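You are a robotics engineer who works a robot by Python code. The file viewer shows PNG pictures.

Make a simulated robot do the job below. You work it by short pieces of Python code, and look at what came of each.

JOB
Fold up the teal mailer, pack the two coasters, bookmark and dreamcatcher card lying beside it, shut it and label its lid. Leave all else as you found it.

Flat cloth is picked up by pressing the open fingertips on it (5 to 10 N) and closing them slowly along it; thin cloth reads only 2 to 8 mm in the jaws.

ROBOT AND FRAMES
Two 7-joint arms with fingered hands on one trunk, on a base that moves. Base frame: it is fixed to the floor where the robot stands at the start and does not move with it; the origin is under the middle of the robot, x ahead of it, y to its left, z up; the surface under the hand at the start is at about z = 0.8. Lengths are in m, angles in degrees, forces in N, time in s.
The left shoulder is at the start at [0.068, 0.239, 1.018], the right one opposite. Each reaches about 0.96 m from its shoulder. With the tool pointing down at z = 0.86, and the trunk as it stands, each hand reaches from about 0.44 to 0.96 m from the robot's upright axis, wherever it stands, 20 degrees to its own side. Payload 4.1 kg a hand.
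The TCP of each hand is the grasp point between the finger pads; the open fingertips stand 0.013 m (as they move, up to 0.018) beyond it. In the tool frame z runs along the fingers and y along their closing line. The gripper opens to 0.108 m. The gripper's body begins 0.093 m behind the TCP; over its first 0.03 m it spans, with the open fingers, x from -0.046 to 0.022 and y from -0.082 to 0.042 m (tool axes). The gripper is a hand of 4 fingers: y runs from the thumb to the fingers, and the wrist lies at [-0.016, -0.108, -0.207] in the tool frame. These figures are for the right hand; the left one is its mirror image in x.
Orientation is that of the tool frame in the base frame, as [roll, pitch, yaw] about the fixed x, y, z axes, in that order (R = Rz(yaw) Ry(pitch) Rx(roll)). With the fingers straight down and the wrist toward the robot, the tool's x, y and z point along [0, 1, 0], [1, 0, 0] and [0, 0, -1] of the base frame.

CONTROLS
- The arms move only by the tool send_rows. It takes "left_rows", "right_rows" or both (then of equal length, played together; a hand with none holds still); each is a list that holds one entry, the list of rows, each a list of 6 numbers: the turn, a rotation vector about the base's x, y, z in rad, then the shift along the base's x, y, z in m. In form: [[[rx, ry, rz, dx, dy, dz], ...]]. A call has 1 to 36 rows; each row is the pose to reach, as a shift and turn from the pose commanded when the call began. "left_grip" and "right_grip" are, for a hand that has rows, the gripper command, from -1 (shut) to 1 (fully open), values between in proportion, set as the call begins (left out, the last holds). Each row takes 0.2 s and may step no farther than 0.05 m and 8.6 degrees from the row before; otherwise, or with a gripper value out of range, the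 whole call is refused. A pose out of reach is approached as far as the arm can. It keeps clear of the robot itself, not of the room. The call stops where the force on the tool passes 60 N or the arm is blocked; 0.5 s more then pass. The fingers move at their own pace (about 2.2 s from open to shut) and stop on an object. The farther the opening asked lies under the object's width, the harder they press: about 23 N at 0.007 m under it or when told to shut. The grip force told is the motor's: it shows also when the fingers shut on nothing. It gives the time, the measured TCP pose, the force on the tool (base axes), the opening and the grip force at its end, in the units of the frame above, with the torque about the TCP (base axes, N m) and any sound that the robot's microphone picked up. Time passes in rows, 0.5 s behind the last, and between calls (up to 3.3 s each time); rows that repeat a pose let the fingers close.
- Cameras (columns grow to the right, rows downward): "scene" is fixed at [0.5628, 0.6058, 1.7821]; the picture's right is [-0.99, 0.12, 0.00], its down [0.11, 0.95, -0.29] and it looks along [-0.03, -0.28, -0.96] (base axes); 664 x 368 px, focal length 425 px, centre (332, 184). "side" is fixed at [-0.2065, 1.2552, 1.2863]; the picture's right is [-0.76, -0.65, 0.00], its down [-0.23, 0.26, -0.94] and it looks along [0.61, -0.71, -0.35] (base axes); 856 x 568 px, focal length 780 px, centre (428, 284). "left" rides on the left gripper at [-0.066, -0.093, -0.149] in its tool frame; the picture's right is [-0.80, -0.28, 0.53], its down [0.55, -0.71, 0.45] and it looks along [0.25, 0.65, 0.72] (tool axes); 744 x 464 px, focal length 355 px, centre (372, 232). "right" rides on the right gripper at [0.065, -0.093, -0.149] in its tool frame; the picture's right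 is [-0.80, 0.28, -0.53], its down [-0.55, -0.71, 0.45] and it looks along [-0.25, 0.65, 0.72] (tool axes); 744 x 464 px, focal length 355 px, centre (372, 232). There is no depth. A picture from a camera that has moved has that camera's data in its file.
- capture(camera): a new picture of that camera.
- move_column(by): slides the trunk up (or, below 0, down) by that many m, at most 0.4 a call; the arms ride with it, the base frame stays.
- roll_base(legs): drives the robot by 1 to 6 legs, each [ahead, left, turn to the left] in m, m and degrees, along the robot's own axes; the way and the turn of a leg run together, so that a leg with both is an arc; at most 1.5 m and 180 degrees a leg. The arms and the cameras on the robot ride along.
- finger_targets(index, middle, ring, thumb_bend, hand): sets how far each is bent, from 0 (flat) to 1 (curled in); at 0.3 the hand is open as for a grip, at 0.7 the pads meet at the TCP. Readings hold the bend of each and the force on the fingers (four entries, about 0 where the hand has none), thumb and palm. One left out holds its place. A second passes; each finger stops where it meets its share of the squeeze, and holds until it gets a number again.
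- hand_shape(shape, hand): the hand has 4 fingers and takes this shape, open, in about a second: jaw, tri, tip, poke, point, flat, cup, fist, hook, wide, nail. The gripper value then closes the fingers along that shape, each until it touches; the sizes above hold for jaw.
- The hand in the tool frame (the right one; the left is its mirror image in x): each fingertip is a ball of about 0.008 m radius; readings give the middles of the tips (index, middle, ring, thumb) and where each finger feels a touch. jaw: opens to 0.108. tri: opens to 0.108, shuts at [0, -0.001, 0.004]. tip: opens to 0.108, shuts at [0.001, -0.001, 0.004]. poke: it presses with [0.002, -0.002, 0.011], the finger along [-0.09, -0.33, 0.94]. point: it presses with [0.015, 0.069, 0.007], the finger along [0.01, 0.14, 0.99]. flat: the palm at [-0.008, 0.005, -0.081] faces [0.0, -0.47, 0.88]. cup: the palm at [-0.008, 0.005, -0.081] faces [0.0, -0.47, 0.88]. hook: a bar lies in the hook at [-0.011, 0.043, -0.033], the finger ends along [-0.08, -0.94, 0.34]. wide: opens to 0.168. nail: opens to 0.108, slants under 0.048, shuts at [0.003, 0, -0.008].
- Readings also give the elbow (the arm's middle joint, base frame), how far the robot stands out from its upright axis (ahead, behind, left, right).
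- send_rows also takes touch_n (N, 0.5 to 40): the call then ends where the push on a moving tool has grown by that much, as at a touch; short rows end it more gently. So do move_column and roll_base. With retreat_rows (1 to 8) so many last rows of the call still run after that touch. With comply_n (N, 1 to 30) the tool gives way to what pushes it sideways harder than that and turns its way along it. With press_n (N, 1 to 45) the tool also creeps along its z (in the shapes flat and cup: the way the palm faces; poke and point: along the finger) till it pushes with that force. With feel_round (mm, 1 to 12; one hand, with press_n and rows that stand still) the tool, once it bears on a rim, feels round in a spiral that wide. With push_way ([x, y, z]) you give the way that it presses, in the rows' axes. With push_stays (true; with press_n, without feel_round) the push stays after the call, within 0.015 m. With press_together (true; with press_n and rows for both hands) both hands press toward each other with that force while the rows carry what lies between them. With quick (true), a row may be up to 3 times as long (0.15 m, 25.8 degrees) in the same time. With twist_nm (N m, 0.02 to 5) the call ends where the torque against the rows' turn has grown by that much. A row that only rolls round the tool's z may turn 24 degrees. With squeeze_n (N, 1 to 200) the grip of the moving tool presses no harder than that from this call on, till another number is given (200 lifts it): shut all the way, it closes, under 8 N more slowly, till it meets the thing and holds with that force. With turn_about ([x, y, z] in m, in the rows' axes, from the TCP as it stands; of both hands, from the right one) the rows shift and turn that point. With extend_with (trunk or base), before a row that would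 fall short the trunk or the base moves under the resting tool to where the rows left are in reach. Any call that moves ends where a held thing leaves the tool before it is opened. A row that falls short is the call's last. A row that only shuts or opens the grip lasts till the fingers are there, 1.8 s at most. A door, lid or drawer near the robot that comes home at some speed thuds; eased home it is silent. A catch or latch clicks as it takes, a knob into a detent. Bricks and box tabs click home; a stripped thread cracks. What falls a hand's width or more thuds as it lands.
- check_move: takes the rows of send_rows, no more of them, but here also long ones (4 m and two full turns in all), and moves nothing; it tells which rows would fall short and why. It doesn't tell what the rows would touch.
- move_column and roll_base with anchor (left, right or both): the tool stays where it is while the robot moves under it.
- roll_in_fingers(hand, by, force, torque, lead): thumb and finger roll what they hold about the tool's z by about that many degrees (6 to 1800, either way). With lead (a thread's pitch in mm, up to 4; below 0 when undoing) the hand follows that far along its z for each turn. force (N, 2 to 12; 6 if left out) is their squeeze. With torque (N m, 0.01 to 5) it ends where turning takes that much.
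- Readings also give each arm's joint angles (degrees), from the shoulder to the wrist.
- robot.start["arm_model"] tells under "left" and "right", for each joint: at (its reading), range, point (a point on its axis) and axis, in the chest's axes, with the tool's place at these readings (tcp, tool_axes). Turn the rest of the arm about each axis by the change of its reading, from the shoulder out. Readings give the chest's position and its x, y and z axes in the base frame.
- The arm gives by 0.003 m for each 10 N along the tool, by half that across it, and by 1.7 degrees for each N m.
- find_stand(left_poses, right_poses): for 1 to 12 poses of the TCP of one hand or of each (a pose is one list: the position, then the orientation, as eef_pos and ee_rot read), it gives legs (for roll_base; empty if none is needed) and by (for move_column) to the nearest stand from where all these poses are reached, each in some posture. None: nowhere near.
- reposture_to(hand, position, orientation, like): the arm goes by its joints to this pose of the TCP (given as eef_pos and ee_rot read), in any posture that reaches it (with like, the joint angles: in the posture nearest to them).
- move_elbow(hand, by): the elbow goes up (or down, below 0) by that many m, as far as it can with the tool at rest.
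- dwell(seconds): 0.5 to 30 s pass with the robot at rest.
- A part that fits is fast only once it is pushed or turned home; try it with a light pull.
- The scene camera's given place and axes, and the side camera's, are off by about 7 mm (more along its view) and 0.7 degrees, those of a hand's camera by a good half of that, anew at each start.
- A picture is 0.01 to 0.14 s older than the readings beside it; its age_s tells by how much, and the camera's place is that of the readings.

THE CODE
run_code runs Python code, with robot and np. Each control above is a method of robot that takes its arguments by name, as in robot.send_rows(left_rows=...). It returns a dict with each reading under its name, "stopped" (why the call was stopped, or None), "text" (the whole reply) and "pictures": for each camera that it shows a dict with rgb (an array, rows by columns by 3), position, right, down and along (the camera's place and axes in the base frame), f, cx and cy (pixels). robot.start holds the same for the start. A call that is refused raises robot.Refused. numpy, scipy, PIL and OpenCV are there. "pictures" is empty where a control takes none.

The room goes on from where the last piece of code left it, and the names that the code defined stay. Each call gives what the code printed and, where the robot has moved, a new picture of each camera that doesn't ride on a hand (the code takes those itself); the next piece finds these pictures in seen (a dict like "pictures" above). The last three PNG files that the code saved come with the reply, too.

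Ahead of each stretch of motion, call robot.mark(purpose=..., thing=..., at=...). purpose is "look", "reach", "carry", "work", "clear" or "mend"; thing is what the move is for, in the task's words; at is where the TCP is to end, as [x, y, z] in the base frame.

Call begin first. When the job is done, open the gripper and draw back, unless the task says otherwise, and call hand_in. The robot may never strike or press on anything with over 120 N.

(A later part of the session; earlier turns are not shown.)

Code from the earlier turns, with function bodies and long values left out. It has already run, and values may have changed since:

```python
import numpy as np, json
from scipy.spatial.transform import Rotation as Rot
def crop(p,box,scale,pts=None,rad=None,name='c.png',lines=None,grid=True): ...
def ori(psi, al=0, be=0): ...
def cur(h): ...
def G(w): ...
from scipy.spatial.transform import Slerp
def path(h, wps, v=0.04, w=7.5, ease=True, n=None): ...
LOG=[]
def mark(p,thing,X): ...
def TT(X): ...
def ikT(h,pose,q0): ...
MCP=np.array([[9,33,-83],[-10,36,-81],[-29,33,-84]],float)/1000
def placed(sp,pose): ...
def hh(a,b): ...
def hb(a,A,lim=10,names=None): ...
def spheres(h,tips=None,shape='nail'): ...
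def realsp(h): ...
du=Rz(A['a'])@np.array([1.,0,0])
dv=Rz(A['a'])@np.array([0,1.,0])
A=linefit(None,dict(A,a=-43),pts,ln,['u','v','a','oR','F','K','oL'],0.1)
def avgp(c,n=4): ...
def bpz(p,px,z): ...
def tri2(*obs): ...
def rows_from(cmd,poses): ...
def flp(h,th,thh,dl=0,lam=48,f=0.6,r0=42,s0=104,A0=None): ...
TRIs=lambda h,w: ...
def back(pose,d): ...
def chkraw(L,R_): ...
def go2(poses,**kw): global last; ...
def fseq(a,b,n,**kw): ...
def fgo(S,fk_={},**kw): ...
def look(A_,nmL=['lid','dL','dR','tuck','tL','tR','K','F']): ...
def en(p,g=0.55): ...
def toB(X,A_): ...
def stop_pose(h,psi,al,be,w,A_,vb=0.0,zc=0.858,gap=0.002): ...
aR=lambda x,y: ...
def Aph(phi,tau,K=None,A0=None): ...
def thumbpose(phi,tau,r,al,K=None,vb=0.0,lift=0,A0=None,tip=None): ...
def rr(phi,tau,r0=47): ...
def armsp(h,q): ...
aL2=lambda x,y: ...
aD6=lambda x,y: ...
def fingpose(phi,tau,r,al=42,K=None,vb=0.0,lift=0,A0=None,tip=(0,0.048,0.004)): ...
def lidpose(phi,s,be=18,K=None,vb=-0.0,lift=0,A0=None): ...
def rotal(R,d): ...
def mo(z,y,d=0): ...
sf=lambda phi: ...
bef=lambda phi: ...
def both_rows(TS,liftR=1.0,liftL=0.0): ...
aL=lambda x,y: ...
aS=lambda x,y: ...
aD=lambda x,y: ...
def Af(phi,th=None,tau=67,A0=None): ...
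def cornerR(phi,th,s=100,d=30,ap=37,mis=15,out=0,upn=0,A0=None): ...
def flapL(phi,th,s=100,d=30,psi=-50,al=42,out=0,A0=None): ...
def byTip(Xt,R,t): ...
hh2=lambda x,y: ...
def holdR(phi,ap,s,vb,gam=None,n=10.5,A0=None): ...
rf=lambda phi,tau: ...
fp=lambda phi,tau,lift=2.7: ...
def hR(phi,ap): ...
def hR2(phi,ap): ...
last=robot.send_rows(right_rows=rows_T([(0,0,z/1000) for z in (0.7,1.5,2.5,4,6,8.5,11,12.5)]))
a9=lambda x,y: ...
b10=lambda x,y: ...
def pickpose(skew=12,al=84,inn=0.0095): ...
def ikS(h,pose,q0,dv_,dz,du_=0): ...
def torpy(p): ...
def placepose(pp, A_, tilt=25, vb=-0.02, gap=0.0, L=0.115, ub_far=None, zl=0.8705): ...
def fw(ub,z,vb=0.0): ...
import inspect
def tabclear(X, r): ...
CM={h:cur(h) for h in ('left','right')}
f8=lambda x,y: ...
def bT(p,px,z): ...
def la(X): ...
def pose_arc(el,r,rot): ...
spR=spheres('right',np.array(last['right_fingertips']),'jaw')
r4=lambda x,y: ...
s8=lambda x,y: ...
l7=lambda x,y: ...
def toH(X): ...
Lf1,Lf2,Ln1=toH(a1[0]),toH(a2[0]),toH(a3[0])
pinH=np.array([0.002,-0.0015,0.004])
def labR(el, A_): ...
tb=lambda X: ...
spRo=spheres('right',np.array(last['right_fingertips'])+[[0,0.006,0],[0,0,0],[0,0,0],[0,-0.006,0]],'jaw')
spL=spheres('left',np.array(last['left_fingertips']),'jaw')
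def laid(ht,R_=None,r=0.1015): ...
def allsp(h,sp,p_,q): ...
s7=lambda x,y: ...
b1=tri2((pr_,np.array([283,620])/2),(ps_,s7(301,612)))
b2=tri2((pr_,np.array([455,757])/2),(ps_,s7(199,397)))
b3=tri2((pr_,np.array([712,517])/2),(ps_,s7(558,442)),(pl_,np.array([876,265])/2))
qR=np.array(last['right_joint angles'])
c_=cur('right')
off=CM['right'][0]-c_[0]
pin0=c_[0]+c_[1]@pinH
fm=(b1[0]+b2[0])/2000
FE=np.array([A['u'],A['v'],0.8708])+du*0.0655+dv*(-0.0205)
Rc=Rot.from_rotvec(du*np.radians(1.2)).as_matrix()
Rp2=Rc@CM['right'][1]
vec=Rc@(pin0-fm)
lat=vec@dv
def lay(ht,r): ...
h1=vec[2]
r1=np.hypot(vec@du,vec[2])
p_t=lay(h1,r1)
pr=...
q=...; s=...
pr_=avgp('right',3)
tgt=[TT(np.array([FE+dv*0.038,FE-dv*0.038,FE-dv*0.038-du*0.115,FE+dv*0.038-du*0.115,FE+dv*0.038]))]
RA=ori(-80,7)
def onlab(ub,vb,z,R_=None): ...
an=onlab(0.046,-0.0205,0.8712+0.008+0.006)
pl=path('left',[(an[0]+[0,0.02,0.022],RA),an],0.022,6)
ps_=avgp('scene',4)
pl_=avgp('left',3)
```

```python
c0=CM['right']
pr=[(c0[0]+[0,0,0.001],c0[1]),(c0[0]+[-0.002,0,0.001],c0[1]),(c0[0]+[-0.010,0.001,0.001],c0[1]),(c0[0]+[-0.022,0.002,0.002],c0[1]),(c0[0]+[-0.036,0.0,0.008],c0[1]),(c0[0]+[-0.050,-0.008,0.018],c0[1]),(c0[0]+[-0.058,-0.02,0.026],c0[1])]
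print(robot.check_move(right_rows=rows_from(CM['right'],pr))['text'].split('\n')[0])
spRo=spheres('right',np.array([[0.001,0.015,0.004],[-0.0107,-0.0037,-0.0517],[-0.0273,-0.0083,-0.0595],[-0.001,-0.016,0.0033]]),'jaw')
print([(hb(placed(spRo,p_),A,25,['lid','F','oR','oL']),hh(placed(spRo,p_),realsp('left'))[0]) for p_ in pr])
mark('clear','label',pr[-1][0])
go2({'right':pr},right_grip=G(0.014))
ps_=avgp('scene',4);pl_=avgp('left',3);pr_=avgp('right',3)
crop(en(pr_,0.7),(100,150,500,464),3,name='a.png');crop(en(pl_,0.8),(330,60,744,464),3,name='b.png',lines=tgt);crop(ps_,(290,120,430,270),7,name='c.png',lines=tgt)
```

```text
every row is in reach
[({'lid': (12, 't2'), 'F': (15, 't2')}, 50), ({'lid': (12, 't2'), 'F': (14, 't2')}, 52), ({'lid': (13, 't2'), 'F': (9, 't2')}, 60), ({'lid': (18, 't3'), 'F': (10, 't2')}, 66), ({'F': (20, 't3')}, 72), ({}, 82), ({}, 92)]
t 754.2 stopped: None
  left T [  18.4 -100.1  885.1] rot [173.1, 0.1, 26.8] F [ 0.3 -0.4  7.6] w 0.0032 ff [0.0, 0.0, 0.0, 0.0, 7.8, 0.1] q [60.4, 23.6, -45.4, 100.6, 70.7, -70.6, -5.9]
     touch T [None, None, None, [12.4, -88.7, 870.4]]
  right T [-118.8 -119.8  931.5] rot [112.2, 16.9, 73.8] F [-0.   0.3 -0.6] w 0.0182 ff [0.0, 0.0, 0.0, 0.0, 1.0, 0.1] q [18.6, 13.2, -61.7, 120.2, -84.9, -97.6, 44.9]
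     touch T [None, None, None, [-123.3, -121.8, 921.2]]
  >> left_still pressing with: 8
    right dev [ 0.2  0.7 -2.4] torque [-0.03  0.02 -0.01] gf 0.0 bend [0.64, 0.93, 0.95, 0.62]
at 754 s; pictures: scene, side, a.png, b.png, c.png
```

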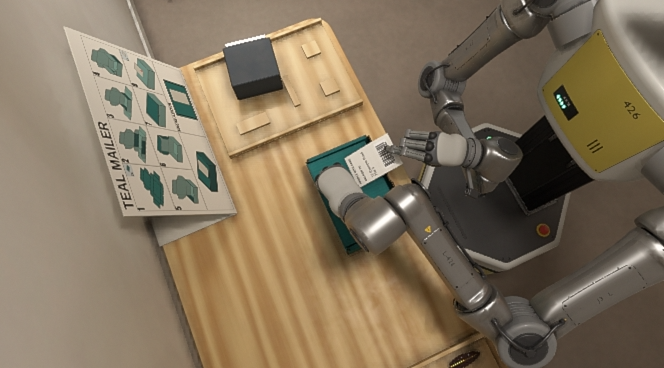

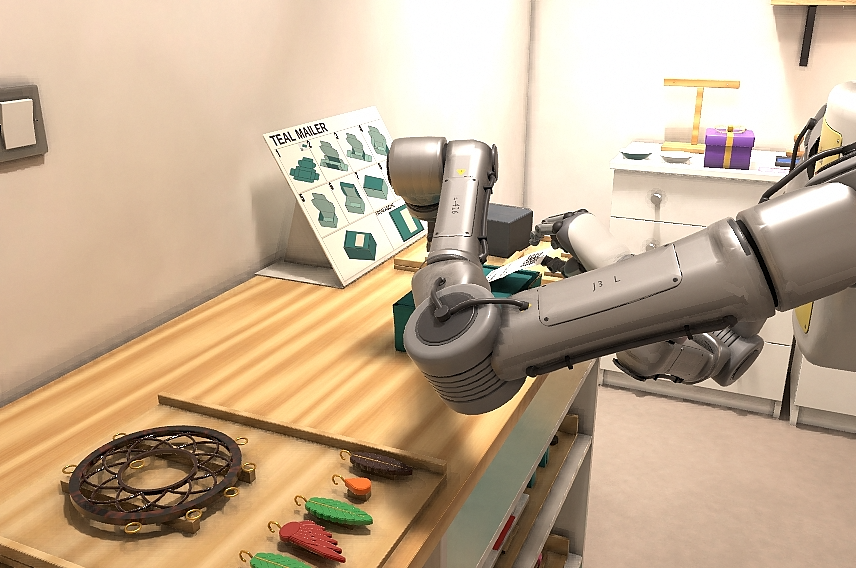

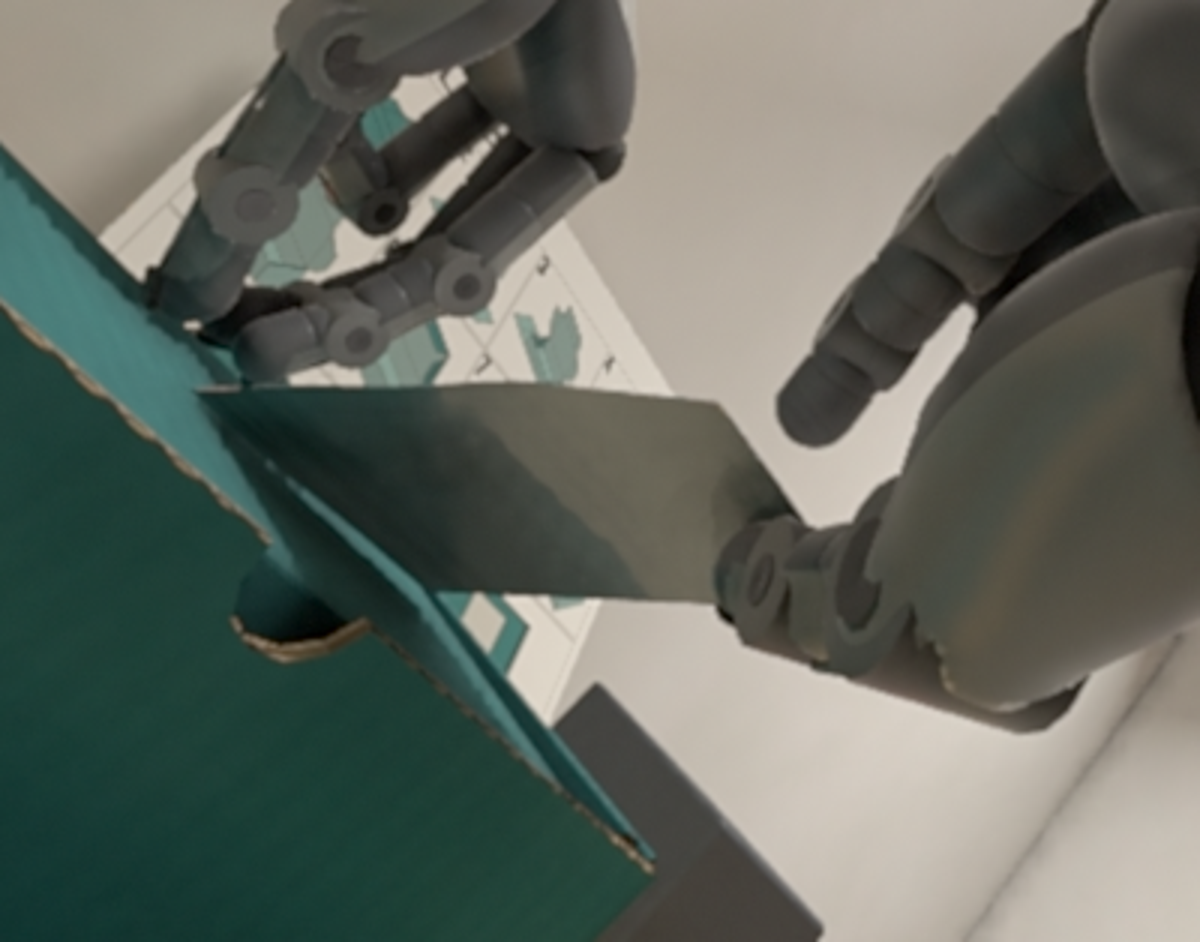

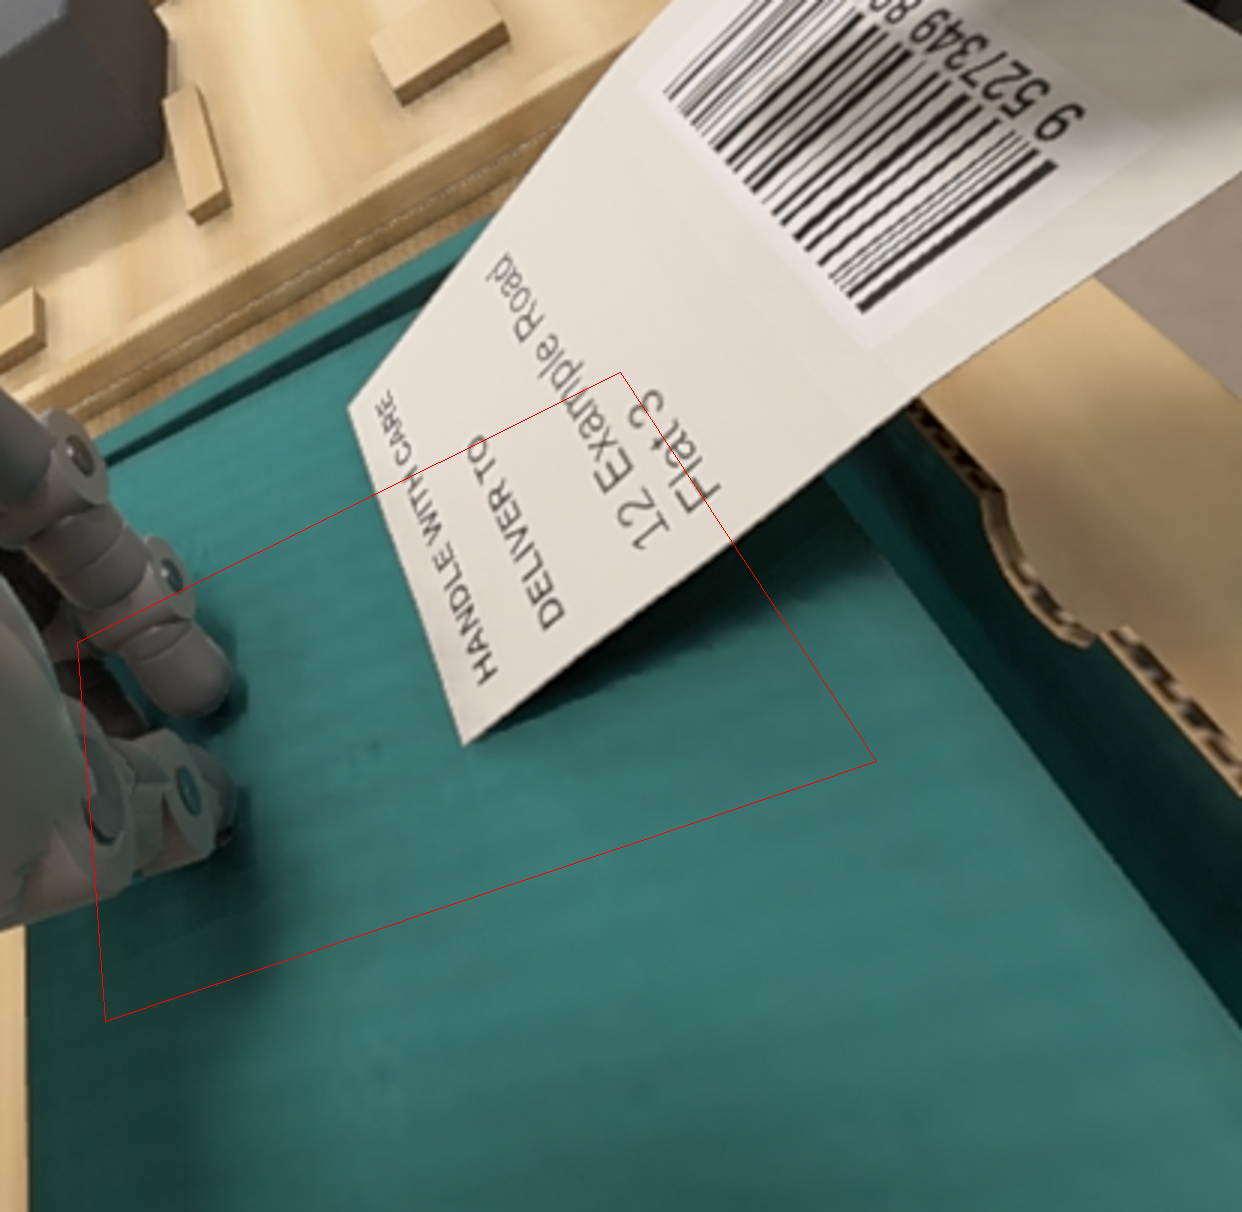

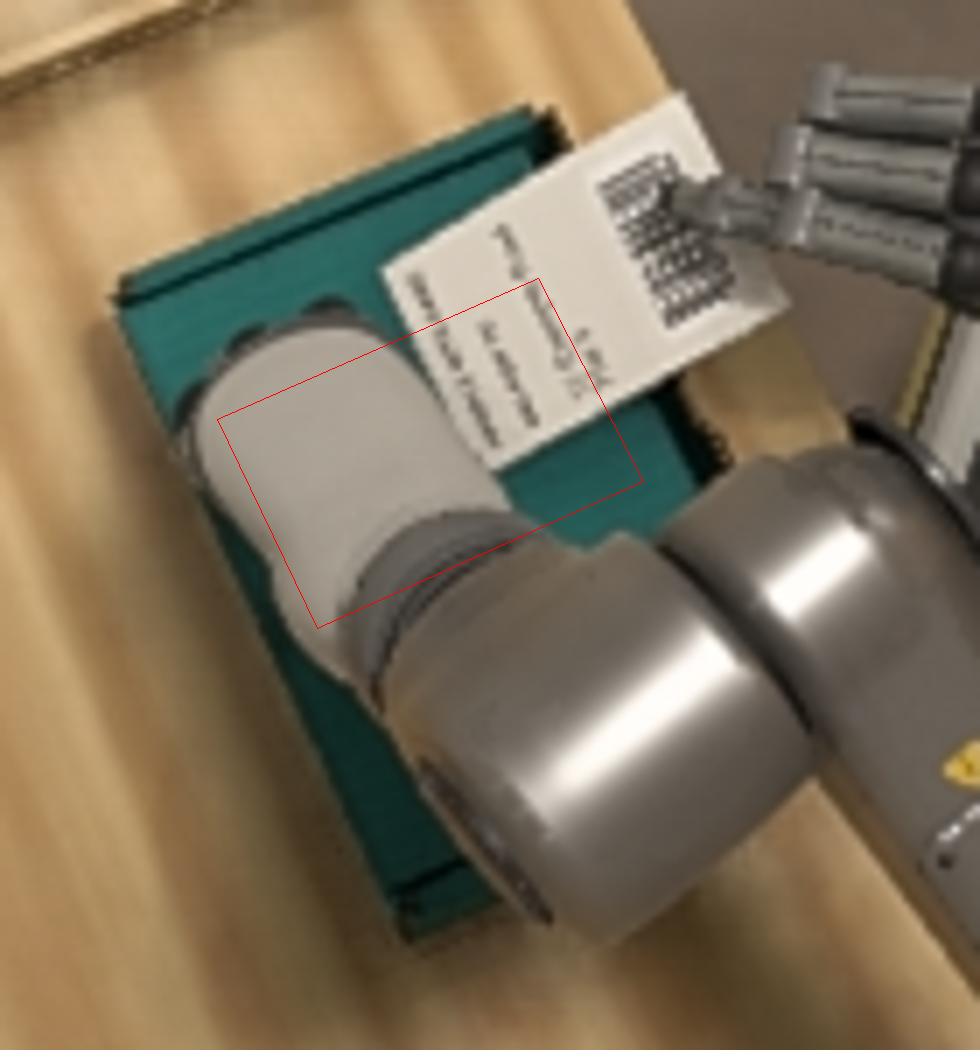

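```python
seenS={}
for i,r in enumerate(LOG):
    for h in ('left','right'):
        b=r.get(h+'_bend')
        if b is not None and (min(b[:3])<0.2 or b[3]<0.15):
            seenS[(h,tuple(np.round(b,1)))]=(i,r[h+'_fingertips'])
for k,v in seenS.items(): print(k,v)
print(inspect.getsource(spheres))
r3=lambda x,y:np.array([100+x/3,150+y/3]);l3=lambda x,y:np.array([330+x/3,60+y/3])
for o in (tri2((pr_,r3(198,392)),(ps_,s7(493,472)),(pl_,l3(464,745))),tri2((ps_,s7(380,268)),(pl_,l3(347,408))),tri2((pr_,r3(718,402)),(ps_,s7(792,305)))):
    print((tb(o[0]/1000)*1000).round(1),o[1])
print(last['right_fingertips'],last['left_fingertips'])
```

```text
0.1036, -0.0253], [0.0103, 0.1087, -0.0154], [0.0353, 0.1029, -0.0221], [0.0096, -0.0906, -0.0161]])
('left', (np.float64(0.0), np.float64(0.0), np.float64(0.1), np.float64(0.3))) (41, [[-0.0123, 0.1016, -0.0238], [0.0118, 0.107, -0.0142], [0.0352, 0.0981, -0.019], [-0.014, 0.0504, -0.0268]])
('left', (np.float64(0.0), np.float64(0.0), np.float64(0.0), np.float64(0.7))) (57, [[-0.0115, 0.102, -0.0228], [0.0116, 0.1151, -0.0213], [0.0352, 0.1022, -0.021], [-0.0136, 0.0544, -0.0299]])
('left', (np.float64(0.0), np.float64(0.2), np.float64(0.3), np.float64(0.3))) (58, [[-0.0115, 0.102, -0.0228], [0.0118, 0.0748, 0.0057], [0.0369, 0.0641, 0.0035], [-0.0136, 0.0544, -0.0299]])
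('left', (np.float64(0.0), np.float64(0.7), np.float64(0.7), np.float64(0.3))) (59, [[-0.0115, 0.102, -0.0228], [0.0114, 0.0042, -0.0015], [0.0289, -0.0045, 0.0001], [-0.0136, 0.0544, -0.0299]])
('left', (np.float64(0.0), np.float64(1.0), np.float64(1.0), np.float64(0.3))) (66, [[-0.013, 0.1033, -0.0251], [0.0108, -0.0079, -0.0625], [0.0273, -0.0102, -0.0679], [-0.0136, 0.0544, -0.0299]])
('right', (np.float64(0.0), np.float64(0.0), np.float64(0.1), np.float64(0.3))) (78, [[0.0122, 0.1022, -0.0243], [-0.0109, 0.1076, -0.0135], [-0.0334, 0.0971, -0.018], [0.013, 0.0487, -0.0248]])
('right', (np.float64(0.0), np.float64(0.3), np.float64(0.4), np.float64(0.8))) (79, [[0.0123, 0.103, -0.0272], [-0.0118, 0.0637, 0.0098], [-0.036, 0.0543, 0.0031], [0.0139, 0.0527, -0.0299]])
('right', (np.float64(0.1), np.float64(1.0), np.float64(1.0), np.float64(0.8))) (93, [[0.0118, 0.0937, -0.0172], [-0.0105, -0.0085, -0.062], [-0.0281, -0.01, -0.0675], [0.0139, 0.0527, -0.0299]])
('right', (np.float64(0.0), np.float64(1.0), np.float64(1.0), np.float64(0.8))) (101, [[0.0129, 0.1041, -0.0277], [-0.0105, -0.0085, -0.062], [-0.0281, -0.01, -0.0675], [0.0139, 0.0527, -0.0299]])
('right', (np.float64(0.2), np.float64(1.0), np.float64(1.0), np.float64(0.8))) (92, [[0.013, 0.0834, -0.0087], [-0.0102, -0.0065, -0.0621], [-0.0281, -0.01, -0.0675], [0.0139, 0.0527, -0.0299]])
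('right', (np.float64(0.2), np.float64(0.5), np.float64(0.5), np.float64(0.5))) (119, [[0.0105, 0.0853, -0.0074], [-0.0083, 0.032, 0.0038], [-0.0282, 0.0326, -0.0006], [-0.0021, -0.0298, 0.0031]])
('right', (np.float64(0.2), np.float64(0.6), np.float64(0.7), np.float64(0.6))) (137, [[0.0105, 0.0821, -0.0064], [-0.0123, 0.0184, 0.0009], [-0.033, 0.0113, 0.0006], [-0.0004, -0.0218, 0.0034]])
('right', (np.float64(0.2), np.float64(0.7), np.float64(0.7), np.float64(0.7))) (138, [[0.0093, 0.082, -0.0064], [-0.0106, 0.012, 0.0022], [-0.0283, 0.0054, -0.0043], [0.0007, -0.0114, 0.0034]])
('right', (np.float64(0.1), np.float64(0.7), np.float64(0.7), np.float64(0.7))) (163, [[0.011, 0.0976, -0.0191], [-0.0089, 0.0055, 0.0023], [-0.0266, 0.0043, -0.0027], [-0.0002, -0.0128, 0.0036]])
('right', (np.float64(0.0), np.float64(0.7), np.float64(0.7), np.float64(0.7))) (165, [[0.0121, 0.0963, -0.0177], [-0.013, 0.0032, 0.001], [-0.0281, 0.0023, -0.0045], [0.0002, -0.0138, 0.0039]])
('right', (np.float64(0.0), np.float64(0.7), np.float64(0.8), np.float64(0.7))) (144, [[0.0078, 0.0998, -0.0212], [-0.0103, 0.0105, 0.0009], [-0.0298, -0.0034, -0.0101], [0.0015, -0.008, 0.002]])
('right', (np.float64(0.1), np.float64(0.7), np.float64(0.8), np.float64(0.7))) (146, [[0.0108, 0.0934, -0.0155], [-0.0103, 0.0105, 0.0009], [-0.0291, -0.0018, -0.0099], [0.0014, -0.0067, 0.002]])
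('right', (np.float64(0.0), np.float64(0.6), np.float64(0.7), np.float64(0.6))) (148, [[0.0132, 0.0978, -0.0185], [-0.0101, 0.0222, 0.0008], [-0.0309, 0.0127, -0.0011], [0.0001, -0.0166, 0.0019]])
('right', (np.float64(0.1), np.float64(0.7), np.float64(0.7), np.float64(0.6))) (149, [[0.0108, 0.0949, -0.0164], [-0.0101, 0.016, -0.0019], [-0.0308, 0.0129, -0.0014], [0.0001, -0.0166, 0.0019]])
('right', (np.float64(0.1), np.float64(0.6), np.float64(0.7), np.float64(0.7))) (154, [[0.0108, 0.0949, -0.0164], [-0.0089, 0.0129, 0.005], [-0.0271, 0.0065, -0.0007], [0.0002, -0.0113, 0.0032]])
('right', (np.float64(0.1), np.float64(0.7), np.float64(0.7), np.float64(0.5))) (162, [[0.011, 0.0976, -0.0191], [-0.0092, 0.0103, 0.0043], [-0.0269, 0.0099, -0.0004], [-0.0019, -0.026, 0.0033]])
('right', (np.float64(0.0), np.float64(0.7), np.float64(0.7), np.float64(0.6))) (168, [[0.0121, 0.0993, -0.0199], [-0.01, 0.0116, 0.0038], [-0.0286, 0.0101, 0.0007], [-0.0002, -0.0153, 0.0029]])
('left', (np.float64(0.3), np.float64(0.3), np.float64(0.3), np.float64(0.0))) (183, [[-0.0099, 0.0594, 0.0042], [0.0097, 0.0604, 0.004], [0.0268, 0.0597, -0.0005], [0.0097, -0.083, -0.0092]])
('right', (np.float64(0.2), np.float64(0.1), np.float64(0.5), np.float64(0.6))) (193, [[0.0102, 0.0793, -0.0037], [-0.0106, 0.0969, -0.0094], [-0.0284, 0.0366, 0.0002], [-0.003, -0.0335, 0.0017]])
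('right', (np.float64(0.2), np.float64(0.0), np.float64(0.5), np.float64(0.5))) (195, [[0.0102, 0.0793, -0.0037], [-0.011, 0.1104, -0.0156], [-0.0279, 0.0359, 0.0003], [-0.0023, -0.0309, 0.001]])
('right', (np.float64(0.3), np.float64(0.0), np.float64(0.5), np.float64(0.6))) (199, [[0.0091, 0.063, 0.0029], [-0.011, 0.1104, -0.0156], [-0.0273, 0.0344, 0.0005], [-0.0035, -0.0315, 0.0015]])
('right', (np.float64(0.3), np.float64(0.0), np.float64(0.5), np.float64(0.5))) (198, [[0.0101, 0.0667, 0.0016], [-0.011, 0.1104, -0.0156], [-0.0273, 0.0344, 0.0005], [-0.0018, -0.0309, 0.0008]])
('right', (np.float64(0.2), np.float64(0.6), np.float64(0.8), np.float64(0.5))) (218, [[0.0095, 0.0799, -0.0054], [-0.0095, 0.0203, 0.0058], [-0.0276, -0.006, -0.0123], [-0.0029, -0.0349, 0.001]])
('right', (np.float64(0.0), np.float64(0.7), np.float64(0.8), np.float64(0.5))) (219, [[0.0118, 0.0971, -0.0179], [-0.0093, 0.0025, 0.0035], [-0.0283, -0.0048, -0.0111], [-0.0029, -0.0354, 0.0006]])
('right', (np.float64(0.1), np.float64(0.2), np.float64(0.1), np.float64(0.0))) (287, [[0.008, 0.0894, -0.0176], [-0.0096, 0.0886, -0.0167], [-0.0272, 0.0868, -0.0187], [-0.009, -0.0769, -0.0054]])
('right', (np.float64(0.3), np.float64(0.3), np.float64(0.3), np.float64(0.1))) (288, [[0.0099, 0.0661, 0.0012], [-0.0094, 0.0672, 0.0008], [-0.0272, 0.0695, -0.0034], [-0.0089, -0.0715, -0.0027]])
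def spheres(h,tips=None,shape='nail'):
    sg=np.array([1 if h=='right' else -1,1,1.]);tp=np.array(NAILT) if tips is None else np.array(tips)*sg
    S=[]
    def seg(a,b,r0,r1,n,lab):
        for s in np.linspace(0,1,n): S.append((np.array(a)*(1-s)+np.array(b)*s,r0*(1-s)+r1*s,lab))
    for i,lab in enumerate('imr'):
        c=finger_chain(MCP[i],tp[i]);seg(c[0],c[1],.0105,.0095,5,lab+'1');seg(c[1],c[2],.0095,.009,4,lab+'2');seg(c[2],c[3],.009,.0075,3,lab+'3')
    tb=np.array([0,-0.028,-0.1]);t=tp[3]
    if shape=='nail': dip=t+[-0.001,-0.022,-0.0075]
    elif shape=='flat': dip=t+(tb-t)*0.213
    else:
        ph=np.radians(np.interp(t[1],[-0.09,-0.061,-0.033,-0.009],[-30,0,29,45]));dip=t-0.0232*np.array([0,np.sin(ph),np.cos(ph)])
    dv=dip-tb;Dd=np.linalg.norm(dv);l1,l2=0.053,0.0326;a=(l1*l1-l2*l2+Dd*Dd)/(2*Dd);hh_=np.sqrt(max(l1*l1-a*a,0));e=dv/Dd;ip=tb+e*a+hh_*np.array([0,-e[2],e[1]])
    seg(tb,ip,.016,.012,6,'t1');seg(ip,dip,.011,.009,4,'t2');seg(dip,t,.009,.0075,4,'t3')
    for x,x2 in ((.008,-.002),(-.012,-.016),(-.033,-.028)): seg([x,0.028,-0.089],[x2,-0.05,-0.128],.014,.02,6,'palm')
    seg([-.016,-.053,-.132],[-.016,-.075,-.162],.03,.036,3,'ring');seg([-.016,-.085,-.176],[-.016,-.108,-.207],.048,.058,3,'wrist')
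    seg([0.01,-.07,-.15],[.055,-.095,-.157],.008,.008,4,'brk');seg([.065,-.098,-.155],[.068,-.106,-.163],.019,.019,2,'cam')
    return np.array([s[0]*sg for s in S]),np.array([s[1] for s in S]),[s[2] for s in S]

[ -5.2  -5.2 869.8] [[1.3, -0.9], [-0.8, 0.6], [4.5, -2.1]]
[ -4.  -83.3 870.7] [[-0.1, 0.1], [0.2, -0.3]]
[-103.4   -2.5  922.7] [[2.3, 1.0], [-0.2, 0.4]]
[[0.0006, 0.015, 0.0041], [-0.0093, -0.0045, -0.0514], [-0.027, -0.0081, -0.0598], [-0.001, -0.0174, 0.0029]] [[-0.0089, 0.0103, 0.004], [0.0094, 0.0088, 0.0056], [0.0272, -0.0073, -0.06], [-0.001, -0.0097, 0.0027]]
at 754 s; pictures: none, as the robot has not moved
```

```python
n=0
for i,r in enumerate(LOG):
    for h in ('left','right'):
        b=r.get(h+'_bend')
        if b is not None and max(b[:3])<0.12 and n<12:
            print(i,h,b,r[h+'_fingertips'],r[h+'_finger forces']);n+=1
print(MCP)
```

```text
16 left [0.05, 0.09, 0.08, 0.0] [[-0.0106, 0.0993, -0.0214], [0.0104, 0.1012, -0.0159], [0.0343, 0.0958, -0.017], [0.0116, -0.091, -0.0168]] [0.1, 2.5, 0.1, 0.0, 6.1, 0.0]
17 left [0.0, 0.04, 0.03, 0.0] [[-0.0132, 0.1031, -0.0246], [0.0111, 0.1076, -0.0207], [0.0346, 0.1014, -0.0222], [0.0116, -0.091, -0.0168]] [0.0, 2.2, 0.1, 0.0, 5.1, 0.0]
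18 left [0.0, 0.02, 0.02, 0.0] [[-0.0117, 0.1036, -0.0253], [0.011, 0.1129, -0.0225], [0.0353, 0.1029, -0.0221], [0.0096, -0.0906, -0.0161]] [0.0, 1.5, 0.0, 0.1, 1.7, 0.0]
19 left [0.0, 0.04, 0.02, 0.0] [[-0.0117, 0.1036, -0.0253], [0.0103, 0.1087, -0.0154], [0.0353, 0.1029, -0.0221], [0.0096, -0.0906, -0.0161]] [0.0, 0.1, 0.1, 0.0, 0.0, 0.0]
41 left [0.02, 0.05, 0.06, 0.31] [[-0.0123, 0.1016, -0.0238], [0.0118, 0.107, -0.0142], [0.0352, 0.0981, -0.019], [-0.014, 0.0504, -0.0268]] [0.0, 0.1, 0.1, 0.0, 0.1, 0.1]
42 left [0.0, 0.0, 0.0, 0.7] [[-0.0117, 0.105, -0.0257], [0.0116, 0.1145, -0.0209], [0.0356, 0.1043, -0.0252], [-0.0136, 0.0544, -0.0299]] [0.1, 0.1, 0.0, 0.0, 0.1, 0.1]
43 left [0.0, 0.0, 0.0, 0.7] [[-0.0117, 0.105, -0.0257], [0.0116, 0.1145, -0.0209], [0.0356, 0.1043, -0.0252], [-0.0136, 0.0544, -0.0299]] [0.0, 0.1, 0.0, 0.0, 0.1, 0.0]
44 left [0.0, 0.0, 0.0, 0.7] [[-0.0117, 0.105, -0.0257], [0.0116, 0.1145, -0.0209], [0.0356, 0.1043, -0.0252], [-0.0136, 0.0544, -0.0299]] [0.0, 0.1, 0.0, 0.0, 0.0, 0.0]
45 left [0.0, 0.0, 0.0, 0.7] [[-0.0117, 0.105, -0.0257], [0.0116, 0.1145, -0.0209], [0.0356, 0.1043, -0.0252], [-0.0136, 0.0544, -0.0299]] [0.0, 0.1, 0.0, 0.1, 0.0, 0.0]
46 left [0.0, 0.0, 0.0, 0.7] [[-0.0117, 0.105, -0.0257], [0.0116, 0.1145, -0.0209], [0.0347, 0.105, -0.0266], [-0.0136, 0.0544, -0.0299]] [0.1, 0.0, 0.9, 0.0, 0.1, 0.0]
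47 left [0.01, 0.0, 0.01, 0.7] [[-0.0119, 0.1033, -0.027], [0.0111, 0.1151, -0.0218], [0.0347, 0.1029, -0.0218], [-0.0136, 0.0544, -0.0299]] [1.0, 0.8, 0.1, 0.0, 0.0, 0.0]
48 left [0.0, 0.0, 0.01, 0.7] [[-0.0119, 0.1032, -0.0268], [0.0111, 0.1151, -0.0218], [0.0355, 0.1017, -0.0217], [-0.0136, 0.0544, -0.0299]] [0.7, 1.0, 0.0, 0.0, 0.0, 0.1]
[[ 0.009  0.033 -0.083]
 [-0.01   0.036 -0.081]
 [-0.029  0.033 -0.084]]
at 754 s; pictures: none, as the robot has not moved
```

```python
FT=np.array([[-0.0117,0.105,-0.0257],[0.0116,0.1145,-0.0209],[0.0356,0.1043,-0.0252],[-0.0136,0.0544,-0.0299]])
spF=spheres('left',FT,'flat')
qL=np.array(last['left_joint angles']);qR=np.array(last['right_joint angles'])
def Rel(el): return Rot.from_rotvec(dv*np.radians(el-48)).as_matrix()@Rp2
def layp(ub,ht,el,dvb=0.0):
    R_=Rel(el);X=np.array([A['u'],A['v'],0.8705+ht])+du*ub+dv*(-0.0205+lat+dvb);return (X-R_@pinH,R_)
for el in (58,63,68):
    p2=layp(-0.0274,0.022,el);print(el,(p2[0]*1000).round(),hb(placed(spRo,p2),A,40,['lid','F']),hb(placed(spR,p2),A,40,['lid','F']))
p2=layp(-0.0274,0.022,63);q2=ikT('right',p2,qR)[0];print(np.round(q2))
def flatpose(ub,vb,z,psi=-88,al=-6):
    R_=ori(psi,al);X=np.array([A['u'],A['v'],z])+du*ub+dv*vb;return (X-R_@FT[1],R_)
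for psi in (-75,-88,-100):
  for al in (-3,-12):
    p_=flatpose(0.026,-0.024,0.8785,psi,al);sol=ikT('left',p_,qL);s=armsp('left',sol[0])
    print(psi,al,(p_[0]*1000).round(),np.round(sol[0]),'elbow',(s[3]*1000).round(),hh(allsp('left',spF,p_,sol[0]),allsp('right',spR,p2,q2)),[(tb(p_[0]+p_[1]@t)*1000).round().tolist() for t in FT])
```

```text
58 [ -55. -101.  896.] {'lid': (4, 't2'), 'F': (11, 't2')} {'lid': (8, 't2'), 'F': (17, 't1')}
63 [ -55. -101.  897.] {'lid': (6, 't2'), 'F': (13, 't2')} {'lid': (10, 't2'), 'F': (19, 't2')}
68 [ -54. -101.  897.] {'lid': (9, 't2'), 'F': (14, 't2')} {'lid': (13, 't2'), 'F': (21, 't2')}
[ 12.  -3. -45. 111. -78. -82.  35.]
-75 -3 [-40.   3. 864.] [ 66.  45. -62. 119.  74. -63.  10.] elbow [-181.  417. 1040.] (7, 'i2', 'i3') [[1.0, -21.0, 884.0], [26.0, -24.0, 878.0], [47.0, -8.0, 883.0], [-13.0, 28.0, 891.0]]
-75 -12 [-40.   4. 882.] [ 77.  44. -70. 116.  82. -66.  12.] elbow [-160.  392. 1101.] (7, 'i3', 'i3') [[1.0, -22.0, 885.0], [26.0, -24.0, 878.0], [47.0, -9.0, 885.0], [-12.0, 25.0, 900.0]]
-88 -3 [-15.  10. 864.] [ 68.  43. -60. 109.  88. -64. -13.] elbow [-173.  404. 1046.] (12, 'i3', 'i3') [[3.0, -15.0, 884.0], [26.0, -24.0, 878.0], [50.0, -14.0, 883.0], [-0.0, 35.0, 891.0]]
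-88 -12 [-15.  11. 882.] [ 77.  42. -68. 108.  91. -68.  -9.] elbow [-155.  382. 1099.] (11, 'i3', 'i3') [[3.0, -16.0, 885.0], [26.0, -24.0, 878.0], [50.0, -14.0, 885.0], [-0.0, 32.0, 900.0]]
-100 -3 [  9.  11. 864.] [ 70.  40. -59.  99.  98. -70. -32.] elbow [-161.  380. 1051.] (16, 'i3', 'i3') [[5.0, -11.0, 884.0], [26.0, -24.0, 878.0], [51.0, -19.0, 883.0], [12.0, 39.0, 891.0]]
-100 -12 [ 10.  11. 882.] [ 78.  39. -66.  99.  98. -71. -28.] elbow [-147.  361. 1100.] (15, 'i3', 'i3') [[5.0, -11.0, 885.0], [26.0, -24.0, 878.0], [51.0, -20.0, 885.0], [12.0, 37.0, 900.0]]
at 754 s; pictures: none, as the robot has not moved
```

```python
lf=flatpose(0.030,-0.024,0.8785,-95,-7)
preF=(lf[0]+dv*0.075+[0,0,0.04],lf[1])
cl=cur('left');CM['left']=cl
pl=path('left',[(cl[0]+[0,0.006,0.022],cl[1]),(cl[0]+[-0.008,0.08,0.04],Slerp([0,1],Rot.from_matrix([cl[1],lf[1]]))(0.5).as_matrix()),preF],0.03,6)
c0=CM['right'];hov=(p_t[0]+[0,0,0.014],Rp2)
pr=path('right',[(c0[0]+[0.0,0.002,0.03],Rp2),(c0[0]+[0.025,0.008,0.046],Rp2),hov],0.02,6)
N=max(len(pl),len(pr));print(len(pl),len(pr))
pl=pl+[pl[-1]]*(N-len(pl));pr=pr+[pr[-1]]*(N-len(pr))
print(robot.check_move(right_rows=rows_from(CM['right'],pr),left_rows=rows_from(CM['left'],pl))['text'].split('\n')[0])
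labs=lambda p_:(p_[0]+np.array([Lf1*a+Ln1*(1-a)+(Lf2-Lf1)*b for a in np.linspace(0,1,6) for b in (0,.5,1)])@p_[1].T,np.full(18,0.002),['lab']*18)
q=qR.copy();q2=qL.copy();out=[]
for a_,b_ in zip(pr,pl):
    q=ikT('right',a_,q)[0];q2=ikT('left',b_,q2)[0]
    out.append((hh(allsp('right',spR,a_,q),allsp('left',spL,b_,q2))[0],hh(labs(a_),placed(spL,b_))[0],round(labs(a_)[0][:,2].min(),3)))
print(out);print(hh(labs(hov),placed(spF,preF)),hh(placed(spR,hov),placed(spF,preF)),hb(placed(spF,preF),A,50),hb(placed(spL,preF),A,50))
```

```text
9 8
every row is in reach
[(94, 62, np.float64(0.862)), (102, 60, np.float64(0.88)), (97, 43, np.float64(0.893)), (85, 38, np.float64(0.899)), (79, 46, np.float64(0.898)), (75, 60, np.float64(0.894)), (77, 78, np.float64(0.887)), (83, 93, np.float64(0.882)), (89, 101, np.float64(0.882))]
(20, 'lab', 'm3') (66, 't2', 'i3') {'lid': (42, 'm3')} {'oL': (49, 'm3'), 'tL': (49, 'm3')}
at 754 s; pictures: scene, side
```

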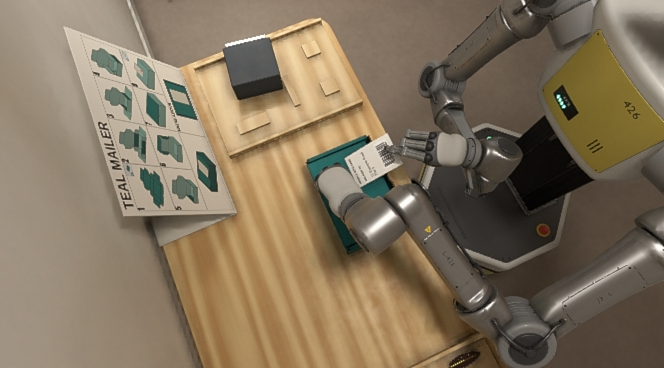

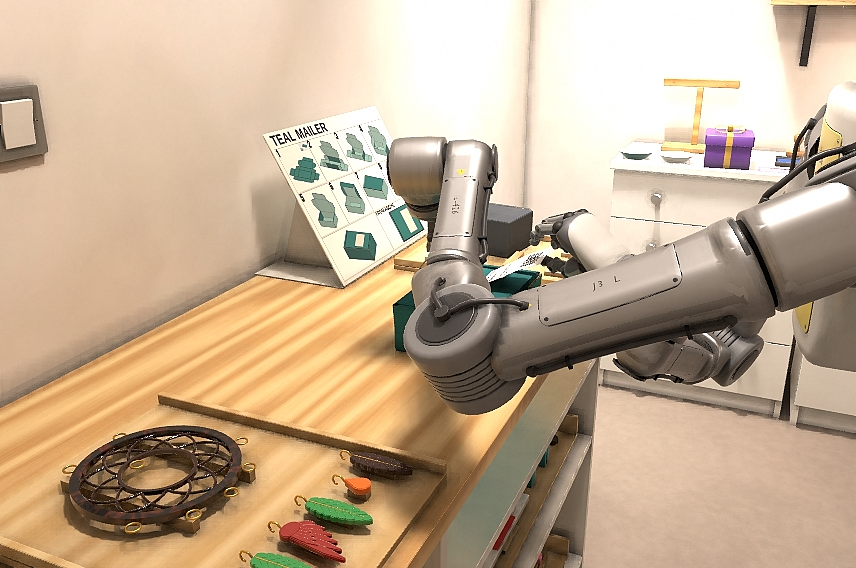

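```python
mark('mend','label',hov[0])
c0=CM['right']
pr=[(c0[0],Rp2),(c0[0]+[0,0,0.002],Rp2),(c0[0]+[0.002,0,0.009],Rp2),(c0[0]+[0.006,0.002,0.020],Rp2),(c0[0]+[0.010,0.004,0.031],Rp2),(c0[0]+[0.013,0.005,0.038],Rp2)]
go2({'right':pr},right_grip=-1,squeeze_n=12)
print(last['right_fingertips'])
ps_=avgp('scene',4);pl_=avgp('left',3);pr_=avgp('right',3)
crop(en(pr_,0.7),(100,150,500,464),3,name='a.png');crop(en(pl_,0.8),(330,0,744,404),3,name='b.png',lines=tgt);crop(ps_,(290,120,430,270),7,name='c.png',lines=tgt)
```

```text
t 757.9 stopped: None
  left T [  18.4 -100.5  885.4] rot [173.1, 0.1, 26.8] F [ 0.  -1.6  8.6] w 0.0028 ff [0.0, 0.0, 0.0, 0.0, 8.3, 0.0] q [60.4, 23.5, -45.4, 100.6, 70.7, -70.6, -5.9]
     touch T [None, None, None, [11.9, -88.5, 871.3]]
  right T [-104.9 -116.7  972.2] rot [112.2, 16.9, 73.7] F [-0.4  0.2 -0.2] w 0.0014 ff [9.7, 0.1, 0.1, 0.0, 9.8, 0.1] q [22.5, 10.0, -58.3, 122.0, -82.7, -96.7, 38.3]
     touch T [[-104.5, -118.1, 968.0], None, None, [-103.7, -116.8, 967.7]]
  >> left_still pressing with: 8
    right dev [ 1.1 -1.2  0.3] torque [ 0.01  0.03 -0.01] gf 11.8 bend [0.71, 1.0, 1.0, 0.68]
[[0.0024, 0.0009, 0.0037], [-0.0091, -0.0017, -0.0643], [-0.0263, -0.0045, -0.071], [0.0014, -0.0104, 0.0018]]
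at 758 s; pictures: scene, side, a.png, b.png, c.png
```

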